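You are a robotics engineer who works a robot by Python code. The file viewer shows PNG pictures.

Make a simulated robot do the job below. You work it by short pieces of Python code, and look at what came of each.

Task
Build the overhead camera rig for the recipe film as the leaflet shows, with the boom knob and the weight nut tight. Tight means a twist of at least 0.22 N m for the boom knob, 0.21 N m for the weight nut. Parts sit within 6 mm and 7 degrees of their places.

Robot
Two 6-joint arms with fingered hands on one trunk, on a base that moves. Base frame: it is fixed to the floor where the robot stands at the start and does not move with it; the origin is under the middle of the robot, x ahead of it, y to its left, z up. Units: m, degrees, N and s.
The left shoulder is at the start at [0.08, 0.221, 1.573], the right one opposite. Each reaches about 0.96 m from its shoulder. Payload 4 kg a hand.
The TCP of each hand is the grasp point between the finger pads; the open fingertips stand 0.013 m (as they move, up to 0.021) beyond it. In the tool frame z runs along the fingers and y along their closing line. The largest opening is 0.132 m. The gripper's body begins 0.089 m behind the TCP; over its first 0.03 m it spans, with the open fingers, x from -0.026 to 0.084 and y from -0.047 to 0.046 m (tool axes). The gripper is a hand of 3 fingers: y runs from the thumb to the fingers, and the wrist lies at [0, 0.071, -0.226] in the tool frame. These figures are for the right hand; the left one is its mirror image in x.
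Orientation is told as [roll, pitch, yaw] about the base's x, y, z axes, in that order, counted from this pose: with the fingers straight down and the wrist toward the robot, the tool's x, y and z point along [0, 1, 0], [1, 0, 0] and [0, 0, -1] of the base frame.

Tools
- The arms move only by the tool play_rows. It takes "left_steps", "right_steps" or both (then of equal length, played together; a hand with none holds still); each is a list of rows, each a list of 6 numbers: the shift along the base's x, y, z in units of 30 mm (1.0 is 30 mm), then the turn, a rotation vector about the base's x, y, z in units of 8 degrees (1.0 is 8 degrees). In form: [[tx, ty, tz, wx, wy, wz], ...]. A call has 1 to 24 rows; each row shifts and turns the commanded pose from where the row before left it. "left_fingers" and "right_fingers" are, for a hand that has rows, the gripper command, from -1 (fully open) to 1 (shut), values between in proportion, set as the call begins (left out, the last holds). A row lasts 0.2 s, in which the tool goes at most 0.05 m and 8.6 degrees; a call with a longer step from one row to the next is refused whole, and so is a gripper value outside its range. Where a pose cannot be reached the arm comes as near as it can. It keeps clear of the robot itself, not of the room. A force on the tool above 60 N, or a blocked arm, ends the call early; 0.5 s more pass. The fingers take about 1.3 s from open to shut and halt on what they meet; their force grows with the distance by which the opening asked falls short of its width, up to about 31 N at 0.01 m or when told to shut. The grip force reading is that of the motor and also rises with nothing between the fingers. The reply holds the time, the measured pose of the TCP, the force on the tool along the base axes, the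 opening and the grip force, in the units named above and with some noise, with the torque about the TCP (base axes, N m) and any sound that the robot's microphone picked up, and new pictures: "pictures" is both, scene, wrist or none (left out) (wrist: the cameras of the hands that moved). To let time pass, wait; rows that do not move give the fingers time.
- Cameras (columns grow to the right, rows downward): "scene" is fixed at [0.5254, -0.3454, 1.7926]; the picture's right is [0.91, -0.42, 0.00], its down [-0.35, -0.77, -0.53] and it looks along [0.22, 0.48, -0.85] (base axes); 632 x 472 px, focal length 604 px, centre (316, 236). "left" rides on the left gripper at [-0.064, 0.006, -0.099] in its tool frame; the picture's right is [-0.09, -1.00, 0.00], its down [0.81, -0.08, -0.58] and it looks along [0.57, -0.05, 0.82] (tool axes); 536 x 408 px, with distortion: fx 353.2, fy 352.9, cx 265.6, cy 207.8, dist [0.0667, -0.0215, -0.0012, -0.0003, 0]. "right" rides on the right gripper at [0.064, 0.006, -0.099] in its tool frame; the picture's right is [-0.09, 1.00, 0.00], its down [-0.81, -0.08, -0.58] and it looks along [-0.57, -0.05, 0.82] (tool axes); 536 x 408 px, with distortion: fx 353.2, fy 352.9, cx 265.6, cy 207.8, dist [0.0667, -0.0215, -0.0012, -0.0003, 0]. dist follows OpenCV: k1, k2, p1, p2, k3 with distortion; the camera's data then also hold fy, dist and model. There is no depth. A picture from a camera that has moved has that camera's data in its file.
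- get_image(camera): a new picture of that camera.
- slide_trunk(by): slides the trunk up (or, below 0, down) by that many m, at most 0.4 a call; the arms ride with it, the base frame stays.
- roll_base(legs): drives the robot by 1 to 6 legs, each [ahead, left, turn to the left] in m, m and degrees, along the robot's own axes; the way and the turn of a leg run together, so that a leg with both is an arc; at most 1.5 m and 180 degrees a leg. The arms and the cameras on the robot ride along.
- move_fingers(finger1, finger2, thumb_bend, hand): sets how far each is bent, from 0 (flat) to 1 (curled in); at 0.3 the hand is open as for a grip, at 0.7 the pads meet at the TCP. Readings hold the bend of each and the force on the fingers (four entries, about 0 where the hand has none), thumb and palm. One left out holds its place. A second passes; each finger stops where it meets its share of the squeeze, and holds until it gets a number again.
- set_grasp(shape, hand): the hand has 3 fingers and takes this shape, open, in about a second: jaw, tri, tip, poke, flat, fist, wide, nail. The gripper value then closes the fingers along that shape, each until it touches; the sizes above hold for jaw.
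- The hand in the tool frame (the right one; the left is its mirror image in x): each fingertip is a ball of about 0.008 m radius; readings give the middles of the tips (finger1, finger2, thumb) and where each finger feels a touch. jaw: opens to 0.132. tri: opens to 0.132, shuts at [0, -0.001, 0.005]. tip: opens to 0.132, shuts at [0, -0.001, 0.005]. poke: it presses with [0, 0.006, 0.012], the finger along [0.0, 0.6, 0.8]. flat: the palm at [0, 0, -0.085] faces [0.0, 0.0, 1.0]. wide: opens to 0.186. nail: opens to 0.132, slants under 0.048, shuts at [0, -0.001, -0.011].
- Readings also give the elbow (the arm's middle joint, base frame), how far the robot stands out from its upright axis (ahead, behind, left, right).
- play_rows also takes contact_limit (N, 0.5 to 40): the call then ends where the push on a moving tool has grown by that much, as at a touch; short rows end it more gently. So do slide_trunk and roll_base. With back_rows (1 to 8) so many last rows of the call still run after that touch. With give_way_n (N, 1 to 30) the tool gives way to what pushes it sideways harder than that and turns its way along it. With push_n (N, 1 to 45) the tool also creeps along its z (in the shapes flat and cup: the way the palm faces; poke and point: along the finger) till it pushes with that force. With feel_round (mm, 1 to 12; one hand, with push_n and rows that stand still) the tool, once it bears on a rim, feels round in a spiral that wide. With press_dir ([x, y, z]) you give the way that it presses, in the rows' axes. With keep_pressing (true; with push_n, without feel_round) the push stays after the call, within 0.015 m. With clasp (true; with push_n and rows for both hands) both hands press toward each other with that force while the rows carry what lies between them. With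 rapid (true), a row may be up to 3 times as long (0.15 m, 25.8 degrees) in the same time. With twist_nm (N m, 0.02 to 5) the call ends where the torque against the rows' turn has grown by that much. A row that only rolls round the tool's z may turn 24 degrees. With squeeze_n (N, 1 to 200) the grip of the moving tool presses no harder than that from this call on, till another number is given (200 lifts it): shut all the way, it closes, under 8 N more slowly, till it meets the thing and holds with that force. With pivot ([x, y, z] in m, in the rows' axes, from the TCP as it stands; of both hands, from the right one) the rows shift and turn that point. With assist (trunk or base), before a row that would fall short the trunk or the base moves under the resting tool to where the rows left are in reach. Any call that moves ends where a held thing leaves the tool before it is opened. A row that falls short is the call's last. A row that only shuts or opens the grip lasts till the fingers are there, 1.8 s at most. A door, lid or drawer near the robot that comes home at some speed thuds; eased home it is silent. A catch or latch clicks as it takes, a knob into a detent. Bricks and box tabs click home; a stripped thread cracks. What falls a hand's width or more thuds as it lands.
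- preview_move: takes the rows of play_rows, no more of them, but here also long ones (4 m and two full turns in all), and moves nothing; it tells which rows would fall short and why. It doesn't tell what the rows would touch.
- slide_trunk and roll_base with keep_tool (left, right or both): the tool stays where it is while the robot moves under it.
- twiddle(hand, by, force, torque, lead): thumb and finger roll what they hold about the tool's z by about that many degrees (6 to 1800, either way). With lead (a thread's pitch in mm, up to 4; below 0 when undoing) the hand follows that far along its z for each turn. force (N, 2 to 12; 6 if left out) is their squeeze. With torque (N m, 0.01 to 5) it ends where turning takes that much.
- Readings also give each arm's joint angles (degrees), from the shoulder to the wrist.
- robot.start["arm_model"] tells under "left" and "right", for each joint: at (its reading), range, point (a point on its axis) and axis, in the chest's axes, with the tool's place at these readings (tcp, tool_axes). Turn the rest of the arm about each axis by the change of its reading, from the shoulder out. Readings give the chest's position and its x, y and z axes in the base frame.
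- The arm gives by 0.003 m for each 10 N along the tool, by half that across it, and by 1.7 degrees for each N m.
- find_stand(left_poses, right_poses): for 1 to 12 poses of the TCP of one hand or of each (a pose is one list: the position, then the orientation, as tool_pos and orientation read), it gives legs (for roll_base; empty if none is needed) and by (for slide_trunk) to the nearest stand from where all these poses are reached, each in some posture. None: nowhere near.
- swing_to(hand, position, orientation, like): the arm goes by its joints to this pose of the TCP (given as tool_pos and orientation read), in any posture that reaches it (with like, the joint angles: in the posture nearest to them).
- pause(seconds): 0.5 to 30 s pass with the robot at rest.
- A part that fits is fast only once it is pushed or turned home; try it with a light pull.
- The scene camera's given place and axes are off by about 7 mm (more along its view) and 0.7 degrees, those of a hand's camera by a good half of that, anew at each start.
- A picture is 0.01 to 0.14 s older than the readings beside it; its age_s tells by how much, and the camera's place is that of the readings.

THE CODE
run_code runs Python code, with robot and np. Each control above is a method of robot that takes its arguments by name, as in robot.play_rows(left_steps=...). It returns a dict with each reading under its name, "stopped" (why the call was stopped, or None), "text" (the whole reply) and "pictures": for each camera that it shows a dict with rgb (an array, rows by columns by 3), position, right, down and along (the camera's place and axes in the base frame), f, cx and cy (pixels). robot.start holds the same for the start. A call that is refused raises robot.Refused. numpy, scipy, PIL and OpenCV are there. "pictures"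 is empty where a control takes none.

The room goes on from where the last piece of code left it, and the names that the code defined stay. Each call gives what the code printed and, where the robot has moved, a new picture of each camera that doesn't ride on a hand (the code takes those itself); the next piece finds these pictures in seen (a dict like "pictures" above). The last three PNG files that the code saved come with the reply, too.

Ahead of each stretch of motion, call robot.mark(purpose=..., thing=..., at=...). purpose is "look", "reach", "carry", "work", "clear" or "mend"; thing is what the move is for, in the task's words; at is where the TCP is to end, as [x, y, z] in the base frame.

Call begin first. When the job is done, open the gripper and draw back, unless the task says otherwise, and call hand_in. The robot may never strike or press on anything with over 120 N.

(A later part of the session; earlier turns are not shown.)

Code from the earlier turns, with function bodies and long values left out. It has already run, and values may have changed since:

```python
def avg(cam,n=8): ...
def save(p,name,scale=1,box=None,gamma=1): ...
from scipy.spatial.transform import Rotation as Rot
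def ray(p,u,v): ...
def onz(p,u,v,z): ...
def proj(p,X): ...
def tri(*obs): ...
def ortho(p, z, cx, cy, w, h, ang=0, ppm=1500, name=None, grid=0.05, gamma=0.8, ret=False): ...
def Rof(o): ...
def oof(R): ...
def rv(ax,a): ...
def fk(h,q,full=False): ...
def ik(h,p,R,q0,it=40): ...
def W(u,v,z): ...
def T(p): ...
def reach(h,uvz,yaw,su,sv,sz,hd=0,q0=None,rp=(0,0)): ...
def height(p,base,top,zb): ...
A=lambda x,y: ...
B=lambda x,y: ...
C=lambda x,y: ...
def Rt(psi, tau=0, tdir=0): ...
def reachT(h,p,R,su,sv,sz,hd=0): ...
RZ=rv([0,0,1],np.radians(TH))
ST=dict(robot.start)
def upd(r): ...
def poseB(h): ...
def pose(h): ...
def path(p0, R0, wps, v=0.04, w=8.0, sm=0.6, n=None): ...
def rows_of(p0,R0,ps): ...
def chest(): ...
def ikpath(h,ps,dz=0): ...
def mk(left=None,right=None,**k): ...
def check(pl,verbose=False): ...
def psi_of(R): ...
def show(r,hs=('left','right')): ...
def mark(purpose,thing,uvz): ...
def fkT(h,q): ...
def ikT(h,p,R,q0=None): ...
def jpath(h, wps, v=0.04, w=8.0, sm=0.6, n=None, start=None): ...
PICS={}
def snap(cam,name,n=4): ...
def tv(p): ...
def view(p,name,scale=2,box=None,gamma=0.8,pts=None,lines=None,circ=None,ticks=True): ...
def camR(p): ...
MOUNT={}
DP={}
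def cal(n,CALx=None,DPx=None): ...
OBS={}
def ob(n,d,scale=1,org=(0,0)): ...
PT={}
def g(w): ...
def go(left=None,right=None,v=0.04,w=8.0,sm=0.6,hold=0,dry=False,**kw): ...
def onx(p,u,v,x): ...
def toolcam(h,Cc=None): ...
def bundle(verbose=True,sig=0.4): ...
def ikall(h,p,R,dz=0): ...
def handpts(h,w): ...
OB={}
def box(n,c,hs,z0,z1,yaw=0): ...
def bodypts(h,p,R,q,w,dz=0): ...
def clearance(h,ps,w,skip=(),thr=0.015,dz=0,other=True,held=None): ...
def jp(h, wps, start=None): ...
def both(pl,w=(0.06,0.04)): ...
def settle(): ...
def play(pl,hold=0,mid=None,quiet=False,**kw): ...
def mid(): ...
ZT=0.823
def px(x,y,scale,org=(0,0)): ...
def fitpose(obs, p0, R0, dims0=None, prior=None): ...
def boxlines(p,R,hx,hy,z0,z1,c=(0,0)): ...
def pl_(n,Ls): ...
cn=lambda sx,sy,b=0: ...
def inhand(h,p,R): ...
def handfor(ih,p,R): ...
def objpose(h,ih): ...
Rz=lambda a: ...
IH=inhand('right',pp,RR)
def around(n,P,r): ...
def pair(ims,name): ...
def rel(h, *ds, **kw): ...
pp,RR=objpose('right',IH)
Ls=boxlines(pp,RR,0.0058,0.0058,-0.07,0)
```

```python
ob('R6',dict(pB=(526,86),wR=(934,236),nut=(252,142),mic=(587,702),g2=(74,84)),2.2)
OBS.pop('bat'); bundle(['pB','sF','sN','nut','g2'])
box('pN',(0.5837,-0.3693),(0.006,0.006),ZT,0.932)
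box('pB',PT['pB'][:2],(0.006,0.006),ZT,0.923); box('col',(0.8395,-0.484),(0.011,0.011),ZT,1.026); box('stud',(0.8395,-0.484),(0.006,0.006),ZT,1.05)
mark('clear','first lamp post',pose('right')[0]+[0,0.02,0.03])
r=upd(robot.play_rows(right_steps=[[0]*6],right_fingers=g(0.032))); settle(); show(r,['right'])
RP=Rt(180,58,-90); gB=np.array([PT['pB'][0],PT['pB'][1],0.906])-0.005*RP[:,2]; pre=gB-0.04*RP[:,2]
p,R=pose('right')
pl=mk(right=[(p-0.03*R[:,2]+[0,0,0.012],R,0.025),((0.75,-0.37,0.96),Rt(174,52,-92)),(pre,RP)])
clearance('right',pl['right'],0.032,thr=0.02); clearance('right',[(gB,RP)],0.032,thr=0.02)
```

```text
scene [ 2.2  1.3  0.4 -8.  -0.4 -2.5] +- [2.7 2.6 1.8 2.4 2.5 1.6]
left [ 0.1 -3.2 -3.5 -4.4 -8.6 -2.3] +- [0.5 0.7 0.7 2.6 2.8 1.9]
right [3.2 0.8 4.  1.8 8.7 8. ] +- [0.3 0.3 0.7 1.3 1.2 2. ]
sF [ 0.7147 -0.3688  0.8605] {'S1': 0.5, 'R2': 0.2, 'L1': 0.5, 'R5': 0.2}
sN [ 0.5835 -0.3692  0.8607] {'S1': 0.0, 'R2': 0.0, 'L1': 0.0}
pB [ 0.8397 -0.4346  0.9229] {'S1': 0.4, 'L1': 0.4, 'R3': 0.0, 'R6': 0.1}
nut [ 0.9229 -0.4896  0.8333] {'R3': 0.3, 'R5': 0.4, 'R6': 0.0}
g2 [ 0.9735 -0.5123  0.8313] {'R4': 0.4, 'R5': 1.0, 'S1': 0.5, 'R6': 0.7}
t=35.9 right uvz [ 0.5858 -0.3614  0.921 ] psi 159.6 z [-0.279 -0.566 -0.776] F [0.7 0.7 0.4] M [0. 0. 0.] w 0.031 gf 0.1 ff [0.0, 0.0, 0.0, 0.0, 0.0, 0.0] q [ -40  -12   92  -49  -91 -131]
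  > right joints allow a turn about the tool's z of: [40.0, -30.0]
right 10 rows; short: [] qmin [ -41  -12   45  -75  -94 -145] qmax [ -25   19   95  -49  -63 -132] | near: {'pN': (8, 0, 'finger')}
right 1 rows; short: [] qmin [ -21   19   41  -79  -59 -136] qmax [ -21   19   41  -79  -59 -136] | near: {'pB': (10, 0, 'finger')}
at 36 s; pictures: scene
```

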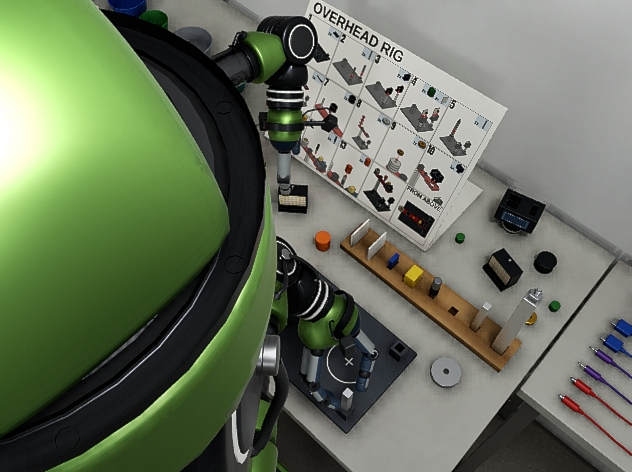

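```python
mark('reach','second lamp post',gB)
r=play(pl,hold=1); settle(); print(pose('right')[0]-pre)
snap('right','R10')
Ls=boxlines(PT['pB'],Rz(0.2),0.006,0.006,-0.088,0)
view(PICS['R10'],'a.png',2.2,lines=pl_('R10',Ls),pts=proj(cal('R10'),[PT[k] for k in ['wR','nut','pinR','mic']]))
```

```text
t=38.8 right uvz [ 0.8395 -0.3958  0.9301] psi 179.5 z [-0.012 -0.847 -0.531] F [-0.1 -0.1 -0.3] M [-0.02 -0.01 -0.03] w 0.0311 gf 0.1 ff [0.0, 0.1, 0.0, 0.1, 0.1, 0.1] q [ -25   18   48  -74  -64 -142]
  > right joints allow a turn about the tool's z of: [30.0, -20.0]
[-0.0003  0.0006  0.0004]
at 39 s; pictures: scene, a.png
```

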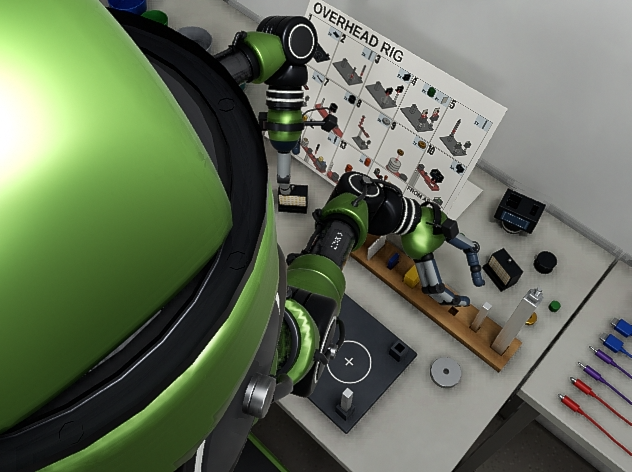

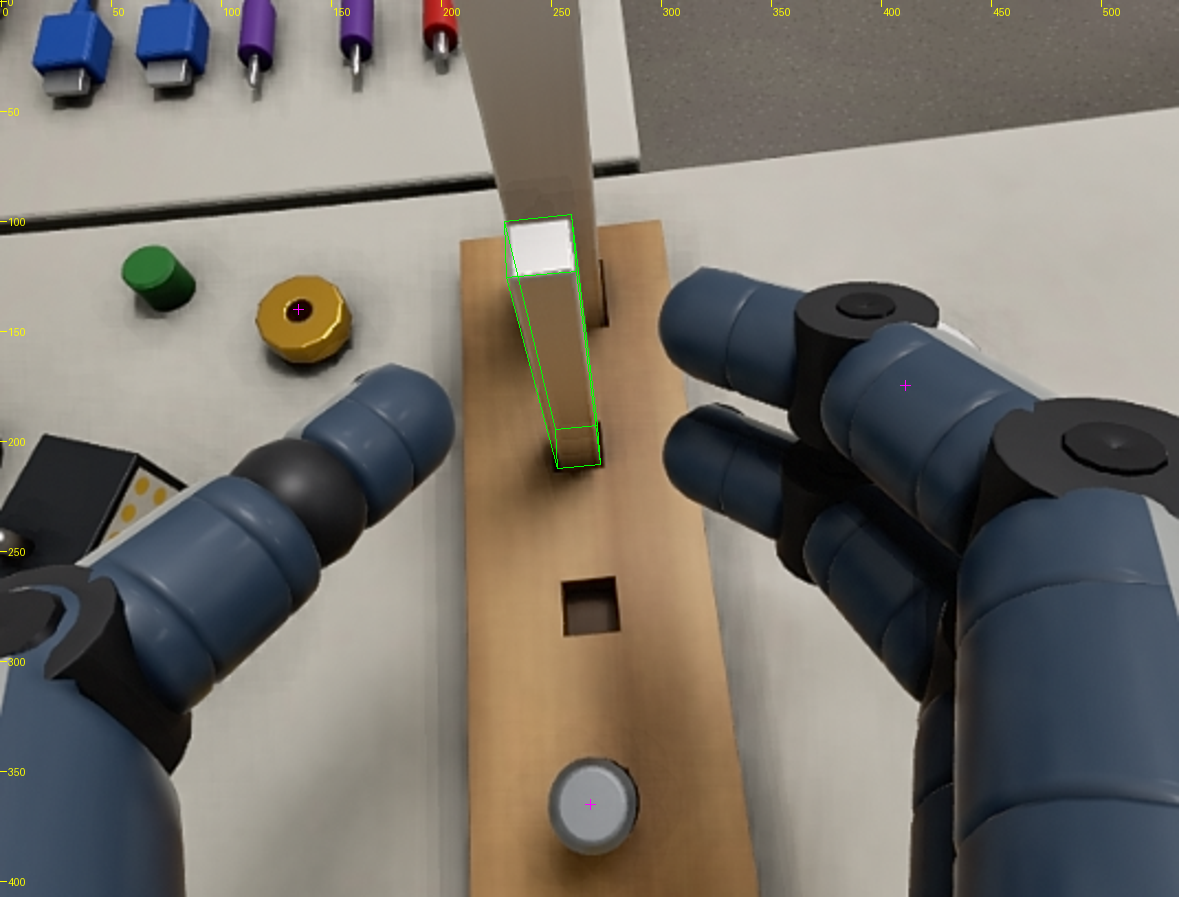

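```python
gB=np.array([PT['pB'][0],PT['pB'][1]-0.0005,0.9055])-0.0037*RP[:,2]
r=go(right=[(gB,RP)],v=0.02)
r=upd(robot.play_rows(right_steps=[[0]*6],right_fingers=1,squeeze_n=16)); show(r,['right']); print(gB)
ff=ST['right_finger forces']
if ff[0]>1.5 and ff[1]>1.5 and ff[4]>3:
    mark('carry','second lamp post',(0.715,-0.365,0.915)); OB.pop('pB')
    p,R=pose('right')
    r=go(right=[(p+[0,0,0.052],R,0.025),(np.array([0.7147,-0.3688+0.003,p[2]+0.055]),R)],hold=1); settle()
    snap('right','R11',8); snap('scene','S11',16); P=pose('right')[0]
    bR=around('R11',P-[0,0,0.03],70); bS=around('S11',P-[0,0,0.05],32); print(bR,bS)
    pair([view(PICS['R11'],None,6,bR,gamma=0.6),view(PICS['S11'],None,12,bS,gamma=0.6)],'a.png')
```

```text
t=40.5 right uvz [ 0.8385 -0.4326  0.9074] psi -179.5 z [ 0.008 -0.847 -0.531] F [0.4 0.5 0.2] M [ 0.01 -0.    0.01] w 0.0311 gf 0.2 ff [0.0, 0.0, 0.0, 0.0, 0.1, 0.0] q [ -21   18   43  -79  -58 -137]
  > right joints allow a turn about the tool's z of: [20.0, -20.0]
t=41.9 right uvz [ 0.8386 -0.4326  0.9071] psi -179.5 z [ 0.008 -0.847 -0.531] F [0.4 0.6 0.2] M [-0.01 -0.01 -0.01] w 0.0107 gf 16.0 ff [0.9, 1.6, 0.1, 0.0, 2.4, 0.0] q [ -21   18   43  -79  -58 -137]
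  > right joints allow a turn about the tool's z of: [20.0, -20.0]
  > right_touch: [[0.0097, 0.0055, 0.0027], [-0.0105, 0.0056, 0.0048], [0.0007, -0.0066, 0.0035]]
[ 0.8397 -0.4319  0.9075]
at 42 s; pictures: scene
```

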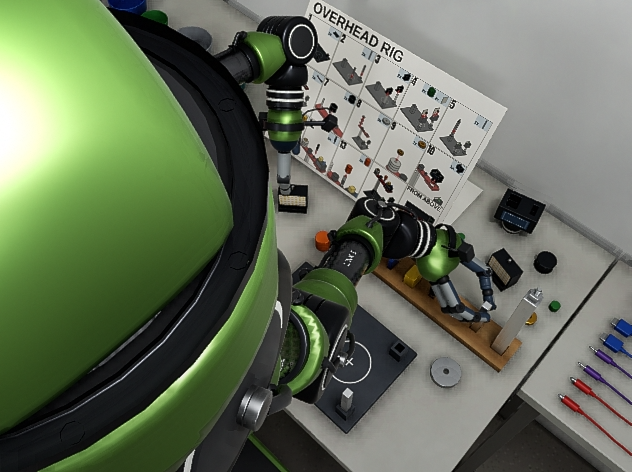

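```python
def grip(h,sq,need=0.6,tries=4):
    r=upd(robot.play_rows(**{h+'_steps':[[0]*6],h+'_fingers':1},squeeze_n=sq))
    for i in range(tries):
        if ST[h+'_finger forces'][4]>need*sq: break
        r=settle()
    show(r,[h]); print(ST[h+'_fingertips']); return ST[h+'_finger forces'][4]>0.4*sq
for i in range(3):
    r=settle()
    if ST['right_finger forces'][4]>9: break
show(r,['right'])
ff=ST['right_finger forces']
if ff[0]>1.5 and ff[1]>1.5 and ff[4]>6:
    mark('carry','second lamp post',(0.715,-0.365,0.915)); OB.pop('pB')
    p,R=pose('right')
    r=go(right=[(p+[0,0,0.052],R,0.025),(np.array([0.7147-0.001,-0.3688+0.002,p[2]+0.053]),R)],hold=1); settle()
    snap('right','R11',8); snap('scene','S11',16); P=pose('right')[0]
    bR=around('R11',P-[0,0,0.03],70); bS=around('S11',P-[0,0,0.05],32); print(bR,bS)
    pair([view(PICS['R11'],None,6,bR,gamma=0.6),view(PICS['S11'],None,12,bS,gamma=0.6)],'a.png')
```

```text
t=42.4 right uvz [ 0.8386 -0.4324  0.9071] psi -179.5 z [ 0.007 -0.847 -0.531] F [-0.7 -0.3 -0.1] M [ 0.04  0.04 -0.04] w 0.0094 gf 16.2 ff [5.6, 8.9, 0.0, 0.0, 14.1, 0.0] q [ -21   18   43  -78  -58 -137]
  > right_touch: [[0.0098, 0.0072, 0.0018], [-0.0109, 0.0068, 0.0048], [-0.0003, -0.0065, 0.0031]]
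t=44.6 right uvz [ 0.7167 -0.3691  0.9595] psi -179.5 z [ 0.008 -0.847 -0.531] F [-1.   0.2  0. ] M [-0.01 -0.02  0.01] w 0.0071 gf 16.0 ff [2.2, 10.7, 0.0, 0.0, 11.7, 0.1] q [ -38   -1   78  -68  -78 -148]
  > right joints allow a turn about the tool's z of: [70.0, -20.0]
  > right_touch: [[0.0059, 0.006, -0.0059], [-0.0097, 0.0066, 0.0041], [-0.0022, -0.0034, 0.0019]]
(187, 156, 327, 296) (371, 302, 435, 366)
at 45 s; pictures: scene, a.png
```

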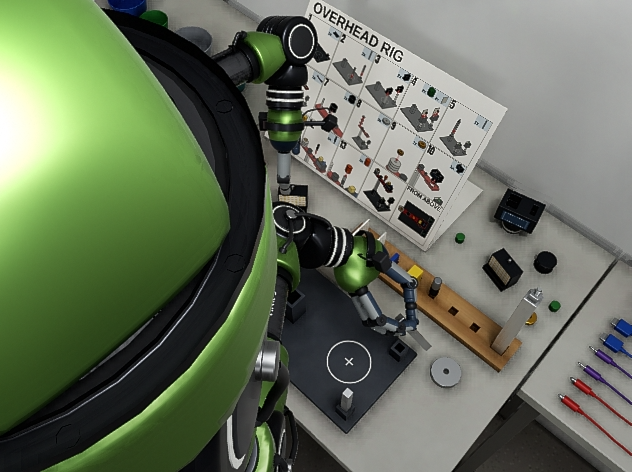

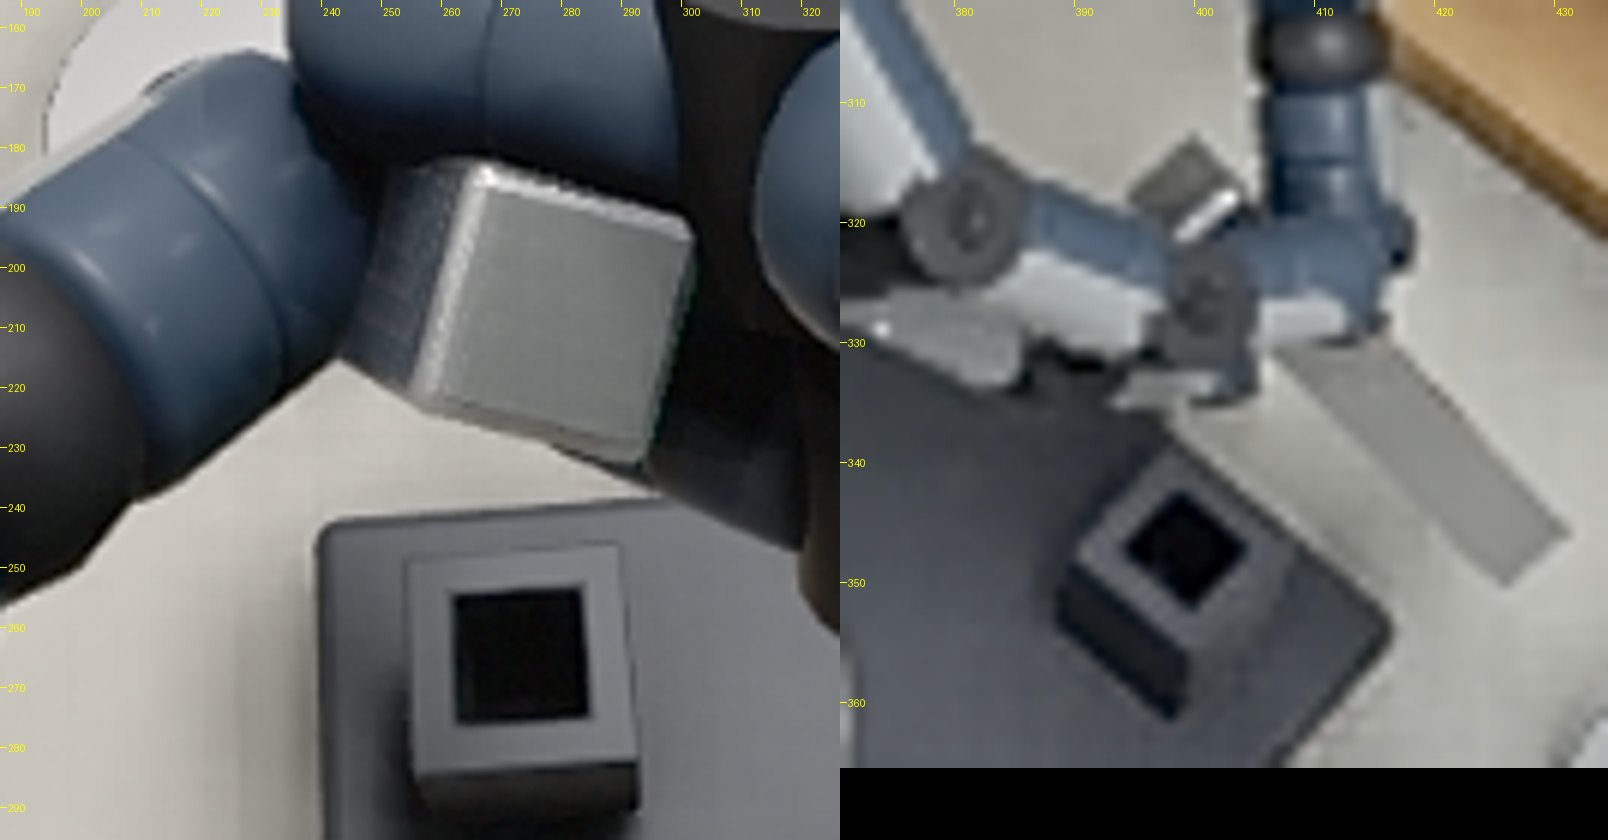

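```python
o7=bR[:2]; s7=bS[:2]; sx=lambda x,y:px(x-840,y,12,s7)
obs=[('R11',cn(1,-1),px(467,156,6,o7),1),('R11',cn(-1,-1),px(699,218,6,o7),1),('R11',cn(-1,1),px(650,474,6,o7),1),('R11',cn(1,1),px(410,404,6,o7),1),
('S11',cn(1,1),sx(1193,135)),('S11',cn(1,-1),sx(1243,185)),('S11',cn(-1,-1),sx(1178,243)),('S11',cn(-1,1),sx(1128,195)),('S11',cn(-1,-1,1),sx(1505,587)),('S11',cn(1,-1,1),sx(1573,535))]
pp,RR,dd=fitpose(obs,pose('right')[0]+[0,0.003,0.01],rv([1,0,0],-0.5),[0.006,0.1],prior=lambda x,R:[(x[7]-0.1)/0.001,(x[6]-0.0058)/0.0003])
Ls=boxlines(pp,RR,dd[0],dd[0],-dd[1],0)
pair([view(PICS['R11'],None,3,(150,60,380,300),gamma=0.6,lines=pl_('R11',Ls)),view(PICS['S11'],None,11,bS,gamma=0.6,lines=pl_('S11',Ls))],'a.png')
IH=inhand('right',pp,RR); print(IH, ST['right_touch'],ST['right_finger forces'],ST['right_fingertips'])
for k in range(-1,2):
    tp,tR=handfor(IH,PT['sF']+[0,0,0.108],Rz(0.25+90*k)); print(k,tp,psi_of(tR),tR[:,2],ikall('right',tp,tR))
```

```text
pos [ 0.7066 -0.3575  0.9743] rotvec deg [-25.7 -20.7 -14.2] dims [0.0058 0.1001] sd mm [0.1 0.2 0.5] deg [0.6 0.6 0.8] res 2.2
(array([ 0.0064,  0.0094, -0.017 ]), array([[ 0.4166, -0.7817,  0.464 ],
       [-0.9063, -0.317 ,  0.2796],
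       [-0.0715, -0.537 , -0.8405]])) [[0.0063, 0.0054, -0.0055], [-0.0091, 0.0073, 0.0049], [-0.0029, -0.0029, 0.0018]] [2.2, 10.8, 0.0, 0.0, 11.6, 0.0] [[0.0116, 0.0026, 0.0015], [-0.0122, 0.0119, 0.0055], [0.0003, -0.0085, 0.0018]]
-1 [ 0.7136 -0.3734  0.9485] 109.53040584928237 [-0.5373  0.0692 -0.8405] [[-9, 12, 74, -30, -104, -118]]
0 [ 0.7194 -0.3699  0.9485] -160.46959415071765 [-0.0692 -0.5373 -0.8405] []
1 [ 0.7159 -0.3641  0.9485] -70.46959415071764 [ 0.5373 -0.0692 -0.8405] [[4, -19, 107, 33, -79, 49]]
at 45 s; pictures: a.png
```

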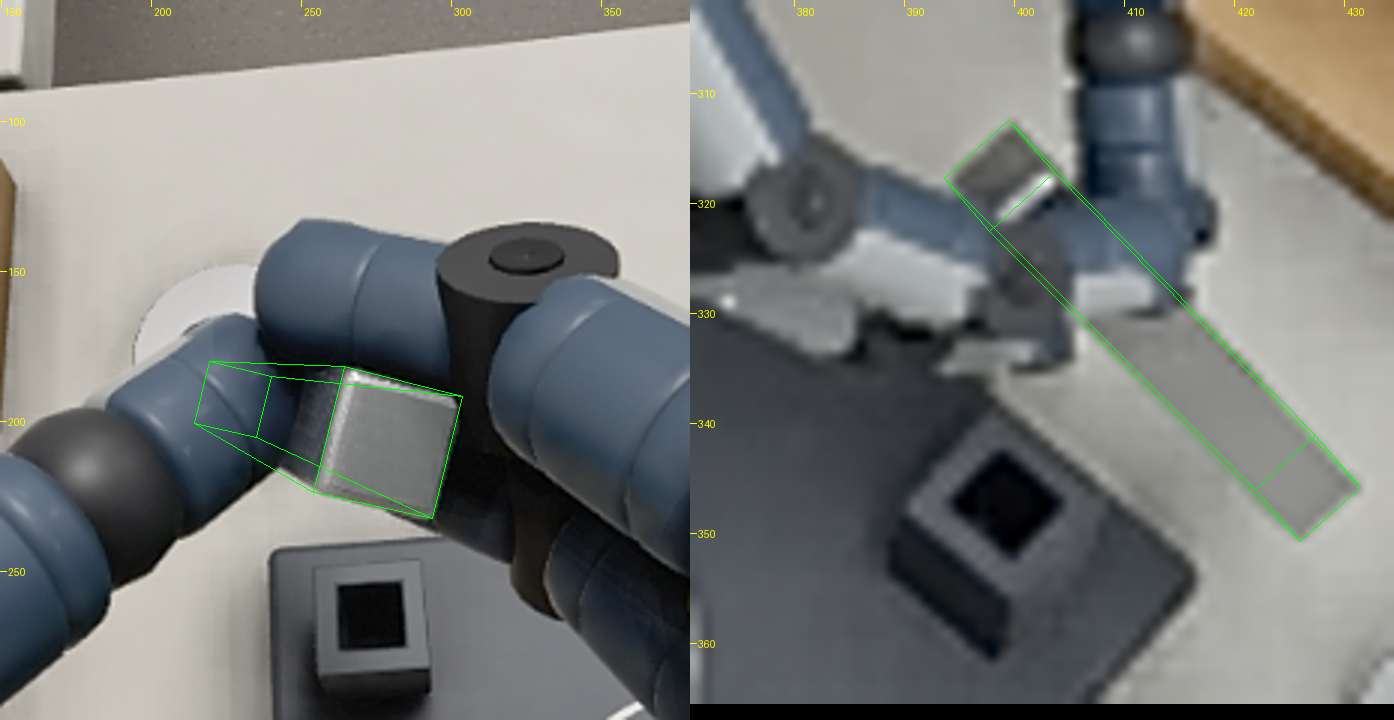

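```python
def objpath(h,ih,wps,ref=np.zeros(3),**k):
    # path planned for a point of the held thing (ref, in its own axes)
    p,R=objpose(h,ih); ps=path(p+R@ref,R,wps,**k)
    return {h:[handfor(ih,q-S@ref,S) for q,S in ps]}
bot=np.array([0,0,-0.1])
pl=objpath('right',IH,[(PT['sF']+[0,0,0.009],Rz(0.25-90))],bot,w=6.5)
clearance('right',pl['right'],0.01,thr=0.03)
if all(e<1e-3 for q,e in ikpath('right',pl['right'])):
    r=play(pl,hold=1); settle(); print(ST['right_touch'])
    pp,RR=objpose('right',IH); print('bottom',pp+RR@bot-PT['sF'],np.degrees(Rot.from_matrix(RR@Rz(90)).as_rotvec()))
    snap('right','R12',8); snap('scene','S12',16)
    Ls=boxlines(pp,RR,0.0058,0.0058,-0.1,0)+boxlines(PT['sF'],Rz(0.25),0.0064,0.0064,0,0)[:1]
    bR=around('R12',pp-[0,0,0.04],70); bS=around('S12',PT['sF']+[0,0,0.04],32); print(bR,bS)
    pair([view(PICS['R12'],None,5,bR,gamma=0.6,lines=pl_('R12',Ls)),view(PICS['S12'],None,11,bS,gamma=0.6,lines=pl_('S12',Ls))],'a.png')
```

```text
right 14 rows; short: [] qmin [ -37    0   73  -67 -104 -147] qmax [  -9   13   76  -30  -79 -118] | near: {}
t=48.4 right uvz [ 0.7117 -0.3744  0.9491] psi 109.4 z [-0.536  0.068 -0.841] F [ 0.2 -0.4 -1.2] M [ 0.02 -0.01  0.02] w 0.0056 gf 16.1 ff [1.5, 11.3, 0.0, 0.1, 12.0, 0.0] q [  -9   12   76  -30 -104 -118]
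  > right joints allow a turn about the tool's z of: [20.0, -60.0]
  > right_touch: [[0.0058, 0.0027, -0.0032], [-0.0091, 0.0058, 0.005], [-0.0023, -0.0038, 0.0031]]
[[0.0055, 0.002, -0.0035], [-0.0097, 0.0054, 0.0052], [-0.0022, -0.0039, 0.0035]]
bottom [-0.0019 -0.0007  0.0086] [-0.0363 -0.0128  0.1196]
(177, 123, 317, 263) (369, 305, 433, 369)
at 49 s; pictures: scene, a.png
```

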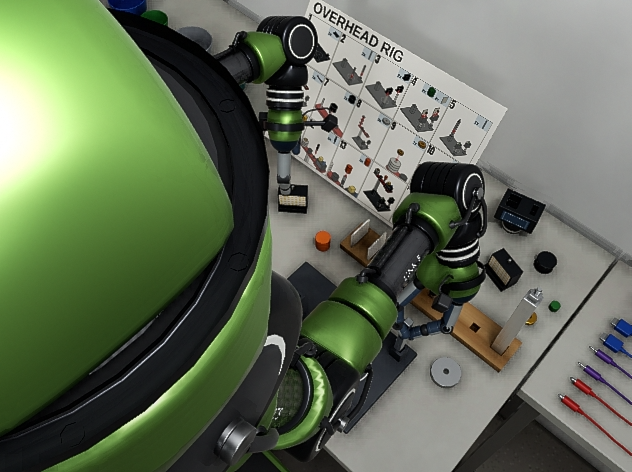

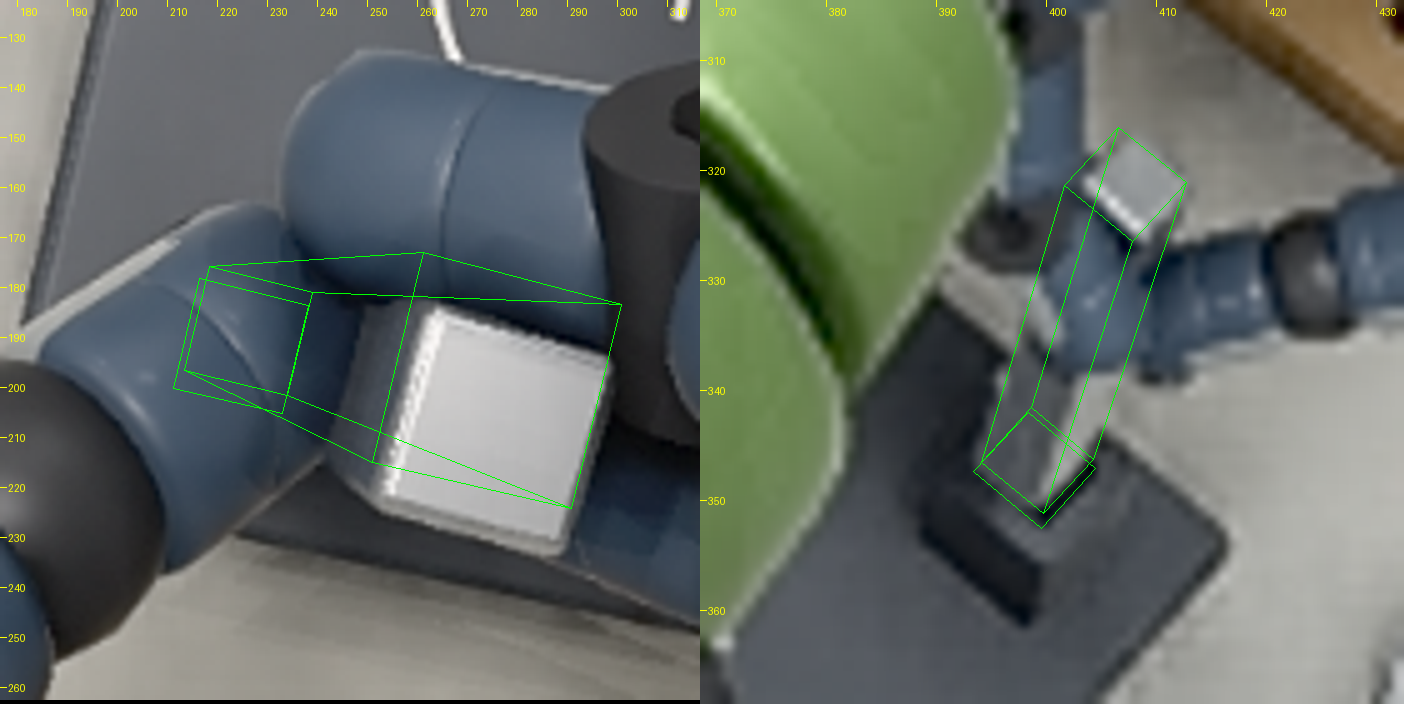

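```python
for n,p in PICS.items():
    if p['cam']!='scene' and 'tcp' in p:
        q=tv(p); t,R=p['tcp']; print(n,(R.T@(q['position']-t)*1000).round(1),(Rot.from_matrix(MOUNT[p['cam']][1].T@R.T@camR(q)).as_rotvec()*1000).round(1))
pair([view(PICS['S12'],None,16,(385,310,420,365),gamma=0.6),view(PICS['R12'],None,8,(210,160,310,250),gamma=0.5)],'a.png')
```

```text
L1 [-65.4   4.9 -98.4] [ 1.4 -1.2  3.4]
R1 [ 64.1   7.2 -99.3] [ 0.9 -0.6  1.8]
L2 [-63.9   7.3 -99.4] [-0.  -2.8  4.2]
R2 [ 63.2   7.1 -98. ] [0.5 1.6 0.1]
R3 [ 64.1   6.5 -99.3] [-0.  0.  0.]
R4 [ 63.1   5.4 -98.7] [0.3 1.3 2. ]
L4 [-63.9   5.5 -99.6] [-2.3 -5.7  1.3]
R5 [  64.3    7.  -100.2] [-2.1  0.5  0.9]
L5 [ -63.6    5.7 -100.3] [0. 0. 0.]
R6 [ 64.3   7.  -98.5] [-0.   3.6  1.6]
R7 [ 64.8   5.6 -99.2] [-1.7 -0.3 -0.4]
R8 [ 65.2   6.1 -99.6] [-2.1 -0.5  2.8]
R9 [ 66.8   4.8 -98. ] [-0.2 -1.1  2.3]
R10 [ 64.9   7.3 -98.8] [-2.5  0.3  0.2]
R11 [ 65.    7.  -98.7] [-0.7  1.2  1.1]
R12 [  63.     7.8 -100.2] [ 0.1 -0.9  1.1]
at 49 s; pictures: a.png
```

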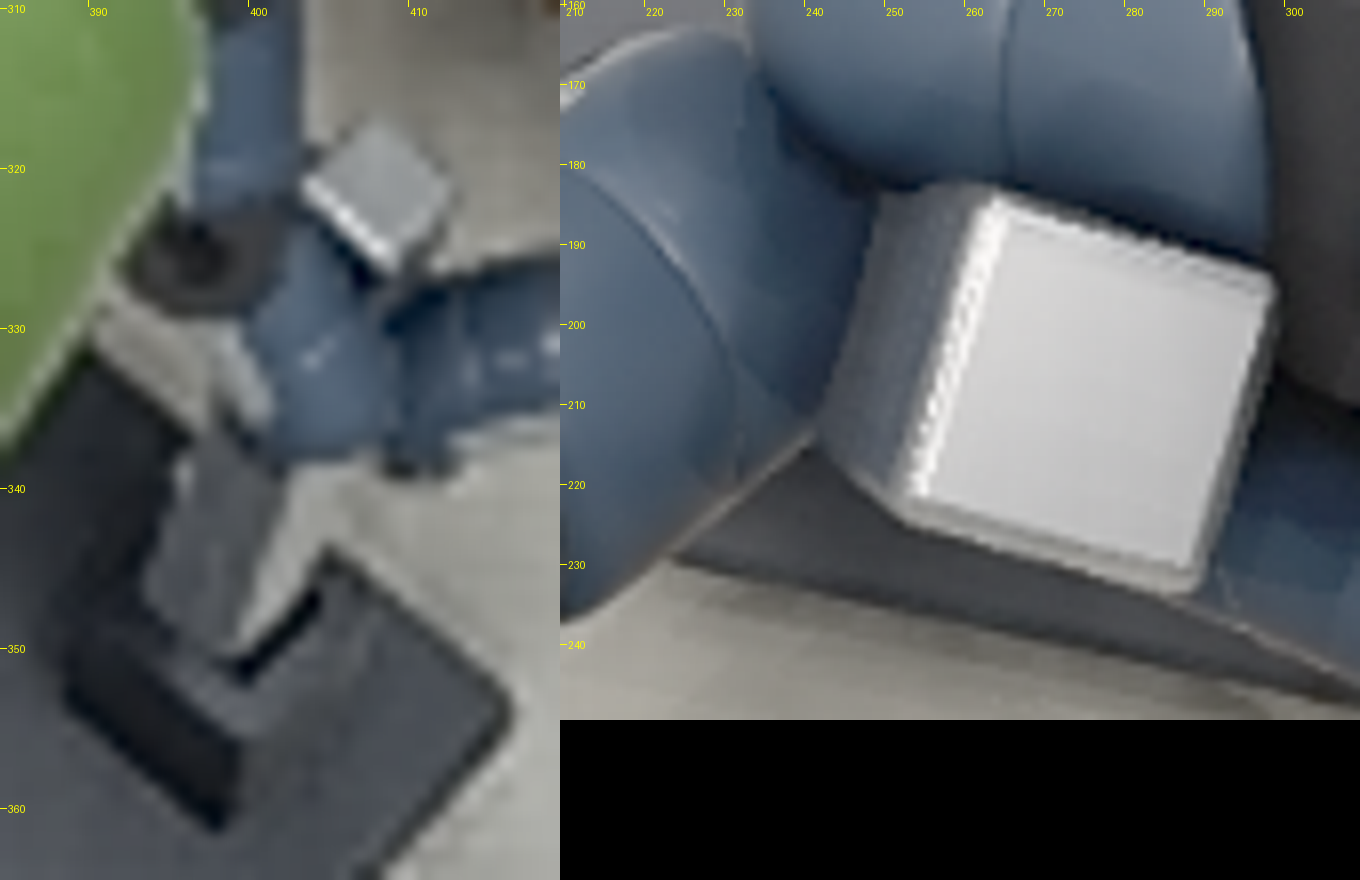

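```python
print({n:(d*1000).round(1).tolist() for n,d in DP.items()})
for h in('left','right'):
    ps=[];Rs=[]
    for n,p in PICS.items():
        if p['cam']==h and 'tcp' in p: q=tv(p); t,R=p['tcp']; ps.append(R.T@(q['position']-t)); Rs.append(R.T@camR(q))
    MOUNT[h]=(np.array([0.064 if h=='right' else -0.064,0.0062,-0.0992]),Rot.from_matrix(np.array(Rs)).mean().as_matrix())
def fix(h):
    c=robot.get_image(camera=h)['pictures'][h]; R=camR(c)@MOUNT[h][1].T
    ST[h+'_tool_pos']=np.array(c['position'])-R@MOUNT[h][0]; ST[h+'_orientation']=oof(R)
def upd(r):
    for k,v in r.items():
        if k!='pictures': ST[k]=v
    ST['raw']={h:poseB(h) for h in('left','right')}
    for h in('left','right'): fix(h)
    return r
for h in('left','right'): fix(h)
print(pose('right')[0])
s7=(385,310); o7=(210,160); sx=lambda x,y:px(x,y,16,s7); rx=lambda x,y:px(x-560,y,8,o7)
# own axes are turned by -90: own x = -v, own y = +u
obs=[('R12',cn(1,-1),rx(975,176),1),('R12',cn(-1,-1),rx(1286,272),1),('R12',cn(-1,1),rx(1201,603),1),('R12',cn(1,1),rx(888,520),1),
('S12',cn(-1,1),sx(380,112)),('S12',cn(1,1),sx(460,188)),('S12',cn(1,-1),sx(383,272)),('S12',cn(-1,-1),sx(298,185)),('S12',cn(-1,-1,1),sx(141,588),.3),('S12',cn(1,-1,1),sx(228,662),.3),('S12',cn(1,1,1),sx(313,577),.3)]
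pp,RR,dd=fitpose(obs,pp,RR,[0.006,0.1],prior=lambda x,R:[(x[7]-0.1)/0.001,(x[6]-0.0058)/0.0003])
print('bottom-hole',pp+RR@bot-PT['sF'],np.degrees(Rot.from_matrix(RR@Rz(90)).as_rotvec()), proj(cal('S12'),PT['sF']))
IH=inhand('right',pp,RR)
```

```text
{'L1': [-0.4, 0.8, -0.4, -5.3, -4.5, -2.6], 'L2': [0.0, 0.2, -0.1, -0.5, -0.2, 1.3], 'R2': [0.1, 0.2, -0.2, -0.3, -1.1, -1.3], 'R3': [0.2, 0.2, 0.3, -0.2, 0.3, 0.8], 'L5': [0.1, -0.1, -0.0, 0.3, 0.3, -0.0], 'R4': [0.4, -0.0, -0.3, -0.1, 0.6, 0.4], 'R5': [0.2, -0.2, 0.2, 0.6, 0.9, -0.0], 'R6': [-0.6, 0.1, -0.2, -0.3, -1.0, -0.8]}
[ 0.7124 -0.3725  0.9498]
pos [ 0.7154 -0.3686  0.967 ] rotvec deg [ -0.6   1.1 -91.2] dims [0.0059 0.1   ] sd mm [0.1 0.3 0.9] deg [0.2 0.3 0.8] res 2.9
bottom-hole [-0.0012  0.0008  0.0066] [ 0.3494  1.0668 -1.2371] [[398.9399 347.2225]]
at 49 s; pictures: none, as the robot has not moved
```

```python
b0=pp+RR@bot
pl=objpath('right',IH,[(b0+[0.0017,-0.001,-0.004],Rz(0.25-90))],bot,sm=0.3)
r=play(pl,hold=1); settle()
pp,RR=objpose('right',IH); print('bottom-hole',pp+RR@bot-PT['sF'],np.degrees(Rot.from_matrix(RR@Rz(90)).as_rotvec()))
snap('scene','S13',24)
pair([view(PICS['S13'],None,18,(385,332,415,362),gamma=0.6),view(PICS['S11'],None,18,(385,332,415,362),gamma=0.6)],'a.png')
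```

```text
t=49.8 right uvz [ 0.713  -0.3745  0.9444] psi 111.0 z [-0.526  0.051 -0.849] F [-0.3  0.1  0. ] M [ 0.01 -0.01  0.02] w 0.0069 gf 16.0 ff [1.4, 11.6, 0.0, 0.1, 11.8, 0.1] q [  -9   11   76  -31 -103 -118]
  > right joints allow a turn about the tool's z of: [20.0, -60.0]
  > right_touch: [[0.0065, 0.0015, -0.003], [-0.0089, 0.0049, 0.0042], [-0.0029, -0.0051, 0.0033]]
bottom-hole [-0.     -0.0011  0.0029] [-0.0852  0.1698  0.0904]
at 50 s; pictures: scene, a.png
```

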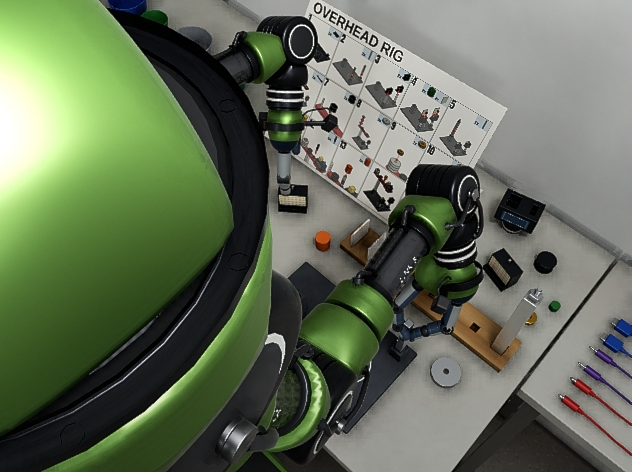

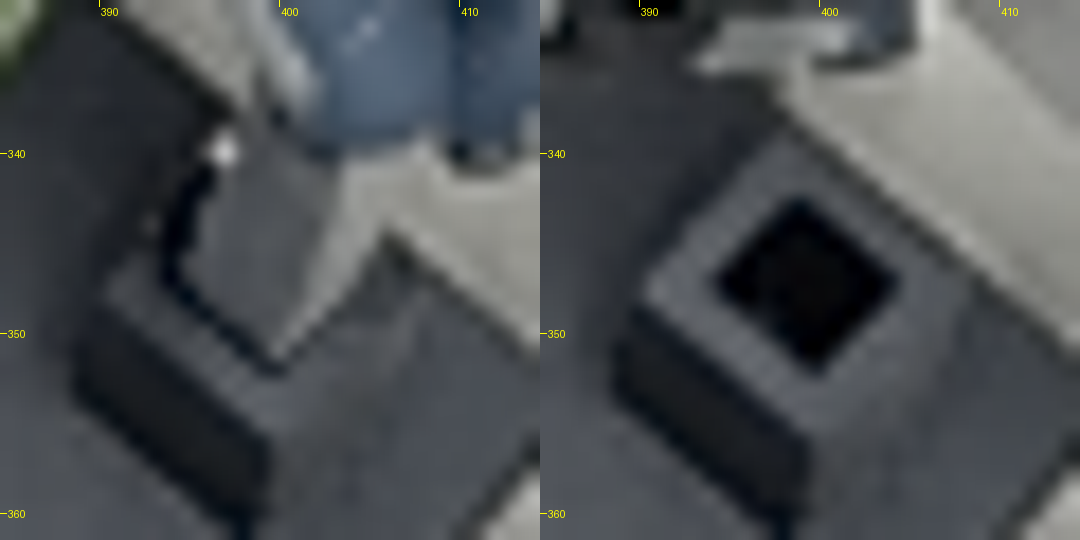

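```python
r=rel('right',(0.0002,0.0004,-0.002),(0,0,-0.003),(0,0,-0.003),*[(0,0,-0.005)]*6,contact_limit=3.5)
print(objpose('right',IH)[0],ST['right_touch'])
```

```text
STOPPED: stopped in row 9 (right hand): the force on the tool changed by as much as was asked; the commanded pose now lies on the row's line, as far along as the tool got
t=52.8 right uvz [ 0.7126 -0.3736  0.9137] psi 111.0 z [-0.527  0.05  -0.848] F [-0.4  1.6  1.2] M [ 0.01 -0.02  0.02] w 0.0076 gf 16.4 ff [1.6, 13.1, 0.0, 0.0, 11.6, 0.0] q [  -9   12   69  -30  -98 -115]
  > right joints allow a turn about the tool's z of: [40.0, -60.0]
  > stopped in row 9 (right hand): the force on the tool changed by as much as was asked; the commanded pose now lies on the row's line, as far along as the tool got
  > right_touch: [[0.0054, 0.0032, -0.0034], [-0.0092, 0.0061, 0.0037], [-0.0021, -0.0043, 0.0015]]
[ 0.7152 -0.3695  0.9309] [[0.0054, 0.0032, -0.0034], [-0.0092, 0.0061, 0.0037], [-0.0021, -0.0043, 0.0015]]
at 53 s; pictures: scene
```

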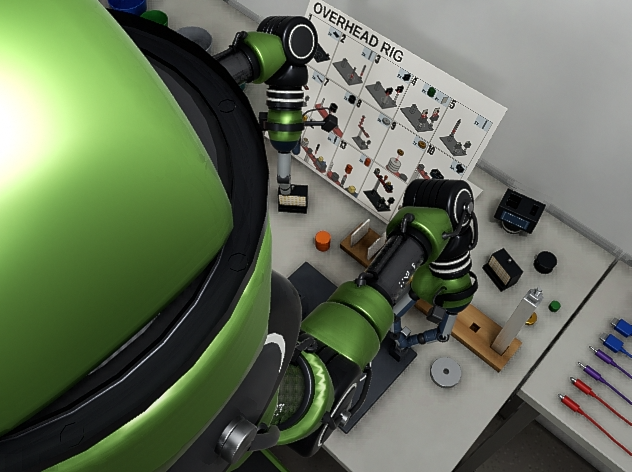

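```python
pair([view(PICS['R5'],None,6,(0,85,140,220),gamma=0.45),view(PICS['L5'],None,5.5,(225,15,325,170),gamma=0.45)],'a.png')
pair([view(PICS['R4'],None,8,(225,140,310,230),gamma=0.45),view(PICS['L1'],None,9,(325,120,395,195),gamma=0.45),view(PICS['R3'],None,6,(230,0,335,60),gamma=0.45)],'b.png')
```

```text
at 53 s; pictures: a.png, b.png
```

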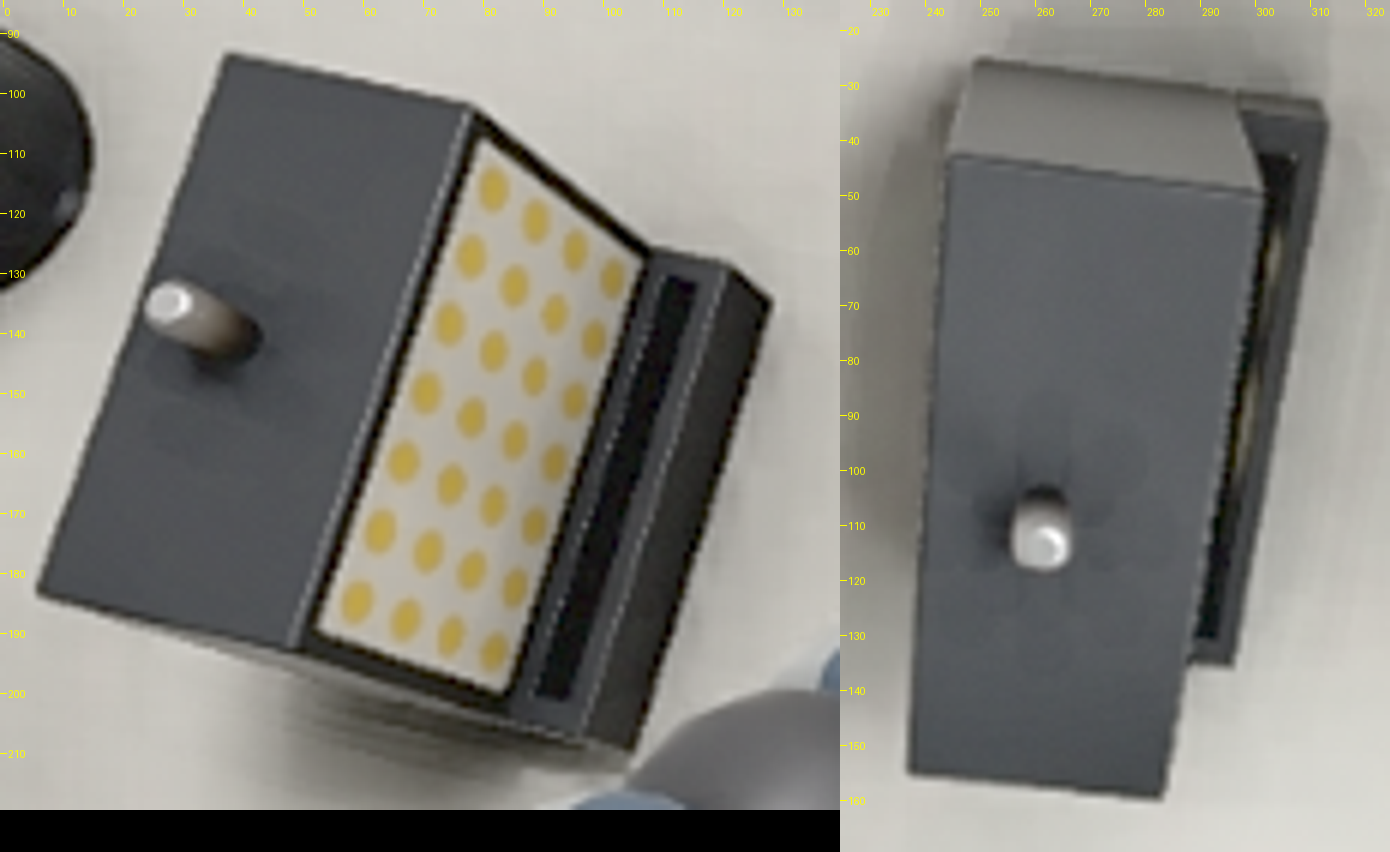

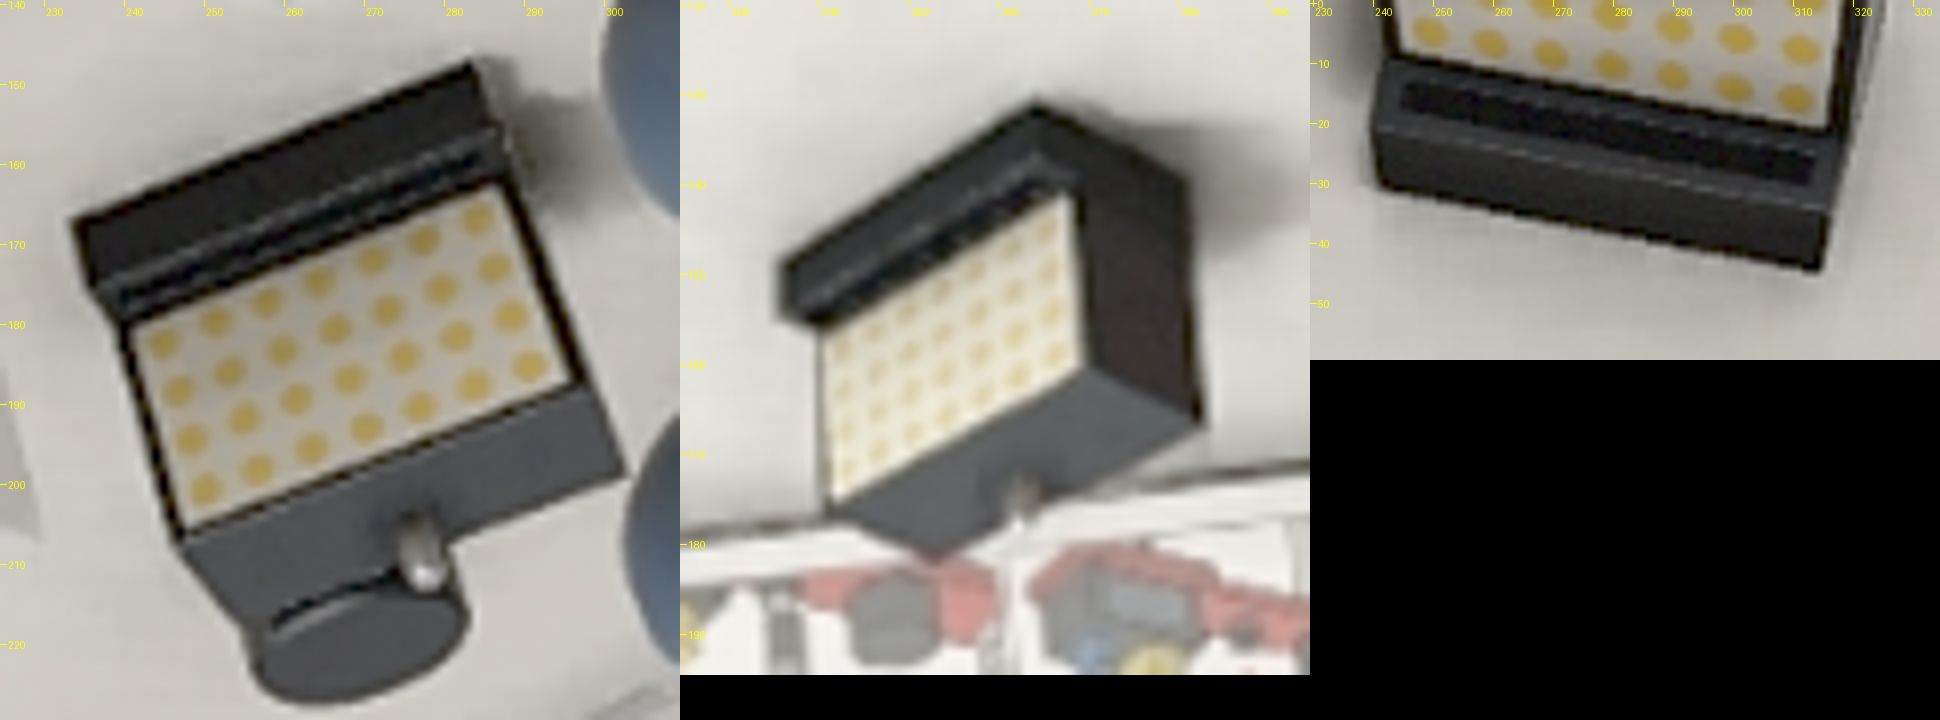

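```python
# dims: b,a,H,f,hf,s0,s1,sa,pinx,pinh
tb=lambda sx,sy,bt=0:(lambda d:(sx*d[0],sy*d[1],-bt*d[2]))
ft=lambda sy,bt=0:(lambda d:(d[3],sy*d[1],-d[2] if bt else -d[4]))
sl=lambda o,sy:(lambda d:(d[5+o],sy*d[7],-d[4]))
pin=lambda d:(d[8],0,d[9])
a5=lambda x,y:px(x,y,6,(0,85)); a4=lambda x,y:px(x,y,8,(225,140)); a3=lambda x,y:px(x-1310,y,6,(230,0))
obs=[('R5',tb(-1,1),a5(227,53)),('R5',tb(1,1),a5(472,103)),('R5',tb(1,-1),a5(293,650)),('R5',tb(-1,-1),a5(36,594)),('R5',ft(1),a5(727,263)),('R5',ft(1,1),a5(773,300)),('R5',ft(-1,1),a5(634,752)),('R5',ft(-1),a5(577,738)),
('R5',sl(0,1),a5(668,275)),('R5',sl(1,1),a5(698,282)),('R5',sl(1,-1),a5(570,703)),('R5',sl(0,-1),a5(533,697)),('R5',pin,a5(167,302)),
('R4',ft(1,1),a4(69,220)),('R4',ft(-1,1),a4(474,60)),('R4',tb(1,1),a4(178,543)),('R4',tb(1,-1),a4(586,380)),('R4',tb(-1,-1),a4(627,474)),('R4',pin,a4(426,574)),
('R3',ft(1,1),a3(1823,272)),('R3',ft(-1,1),a3(1378,187)),('R3',sl(0,-1),a3(1403,80)),('R3',sl(1,-1),a3(1399,111)),('R3',sl(1,1),a3(1813,187)),('R3',sl(0,1),a3(1817,156))]
flat=lambda x,R:[R[0,2]/0.002,R[1,2]/0.002]
lRp,lRR,LD=fitpose(obs,[0.965,-0.407,0.864],Rz(166),[0.012,0.027,0.04,0.021,0.03,0.014,0.018,0.023,0,0.01],prior=flat)
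l5=lambda x,y:px(x-840,y,5.5,(225,15)); l1=lambda x,y:px(x-680,y,9,(325,120))
obs=[('L5',tb(-1,1),l5(948,153)),('L5',tb(1,1),l5(1263,190)),('L5',tb(1,-1),l5(1163,799)),('L5',tb(-1,-1),l5(908,773)),('L5',tb(-1,1,1),l5(976,58)),('L5',ft(1,1),l5(1320,99)),('L5',ft(1),l5(1330,121)),('L5',ft(-1),l5(1233,666)),('L5',pin,l5(1044,547)),
('L1',tb(1,1),l1(829,511)),('L1',tb(1,-1),l1(1088,366)),('L1',tb(-1,-1),l1(1208,428)),('L1',tb(-1,1),l1(936,563)),('L1',ft(-1,1),l1(1036,96)),('L1',ft(1,1),l1(779,262)),('L2',pin,px(628,49,2.2))]
lLp,lLR,LD2=fitpose(obs,[0.82,-0.022,0.864],Rz(220),list(LD),prior=lambda x,R:flat(x,R)+list((x[6:]-LD)/0.001))
print(np.degrees(np.arctan2(lRR[1,0],lRR[0,0])),np.degrees(np.arctan2(lLR[1,0],lLR[0,0])))
```

```text
pos [ 0.9645 -0.4073  0.8653] rotvec deg [  0.    0.1 162.5] dims [ 0.0124  0.0275  0.0452  0.0209  0.0347  0.0146  0.0184  0.0248 -0.0019  0.0094] sd mm [0.4 0.2 0.5] deg [0.1 0.1 0.2] res 2.8
pos [ 0.8184 -0.0235  0.8659] rotvec deg [  -0.    -0.  -141.4] dims [ 0.0126  0.0276  0.0443  0.0216  0.0342  0.0146  0.0184  0.0248 -0.0019  0.0086] sd mm [0.1 0.1 0.3] deg [0.1 0.1 0.2] res 2.2
162.5017655434863 -141.35206022708985
at 53 s; pictures: none, as the robot has not moved
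```

```python
view(PICS['R4'],'a.png',10,(380,10,515,130),gamma=0.55)
```

```text
at 53 s; pictures: a.png
```

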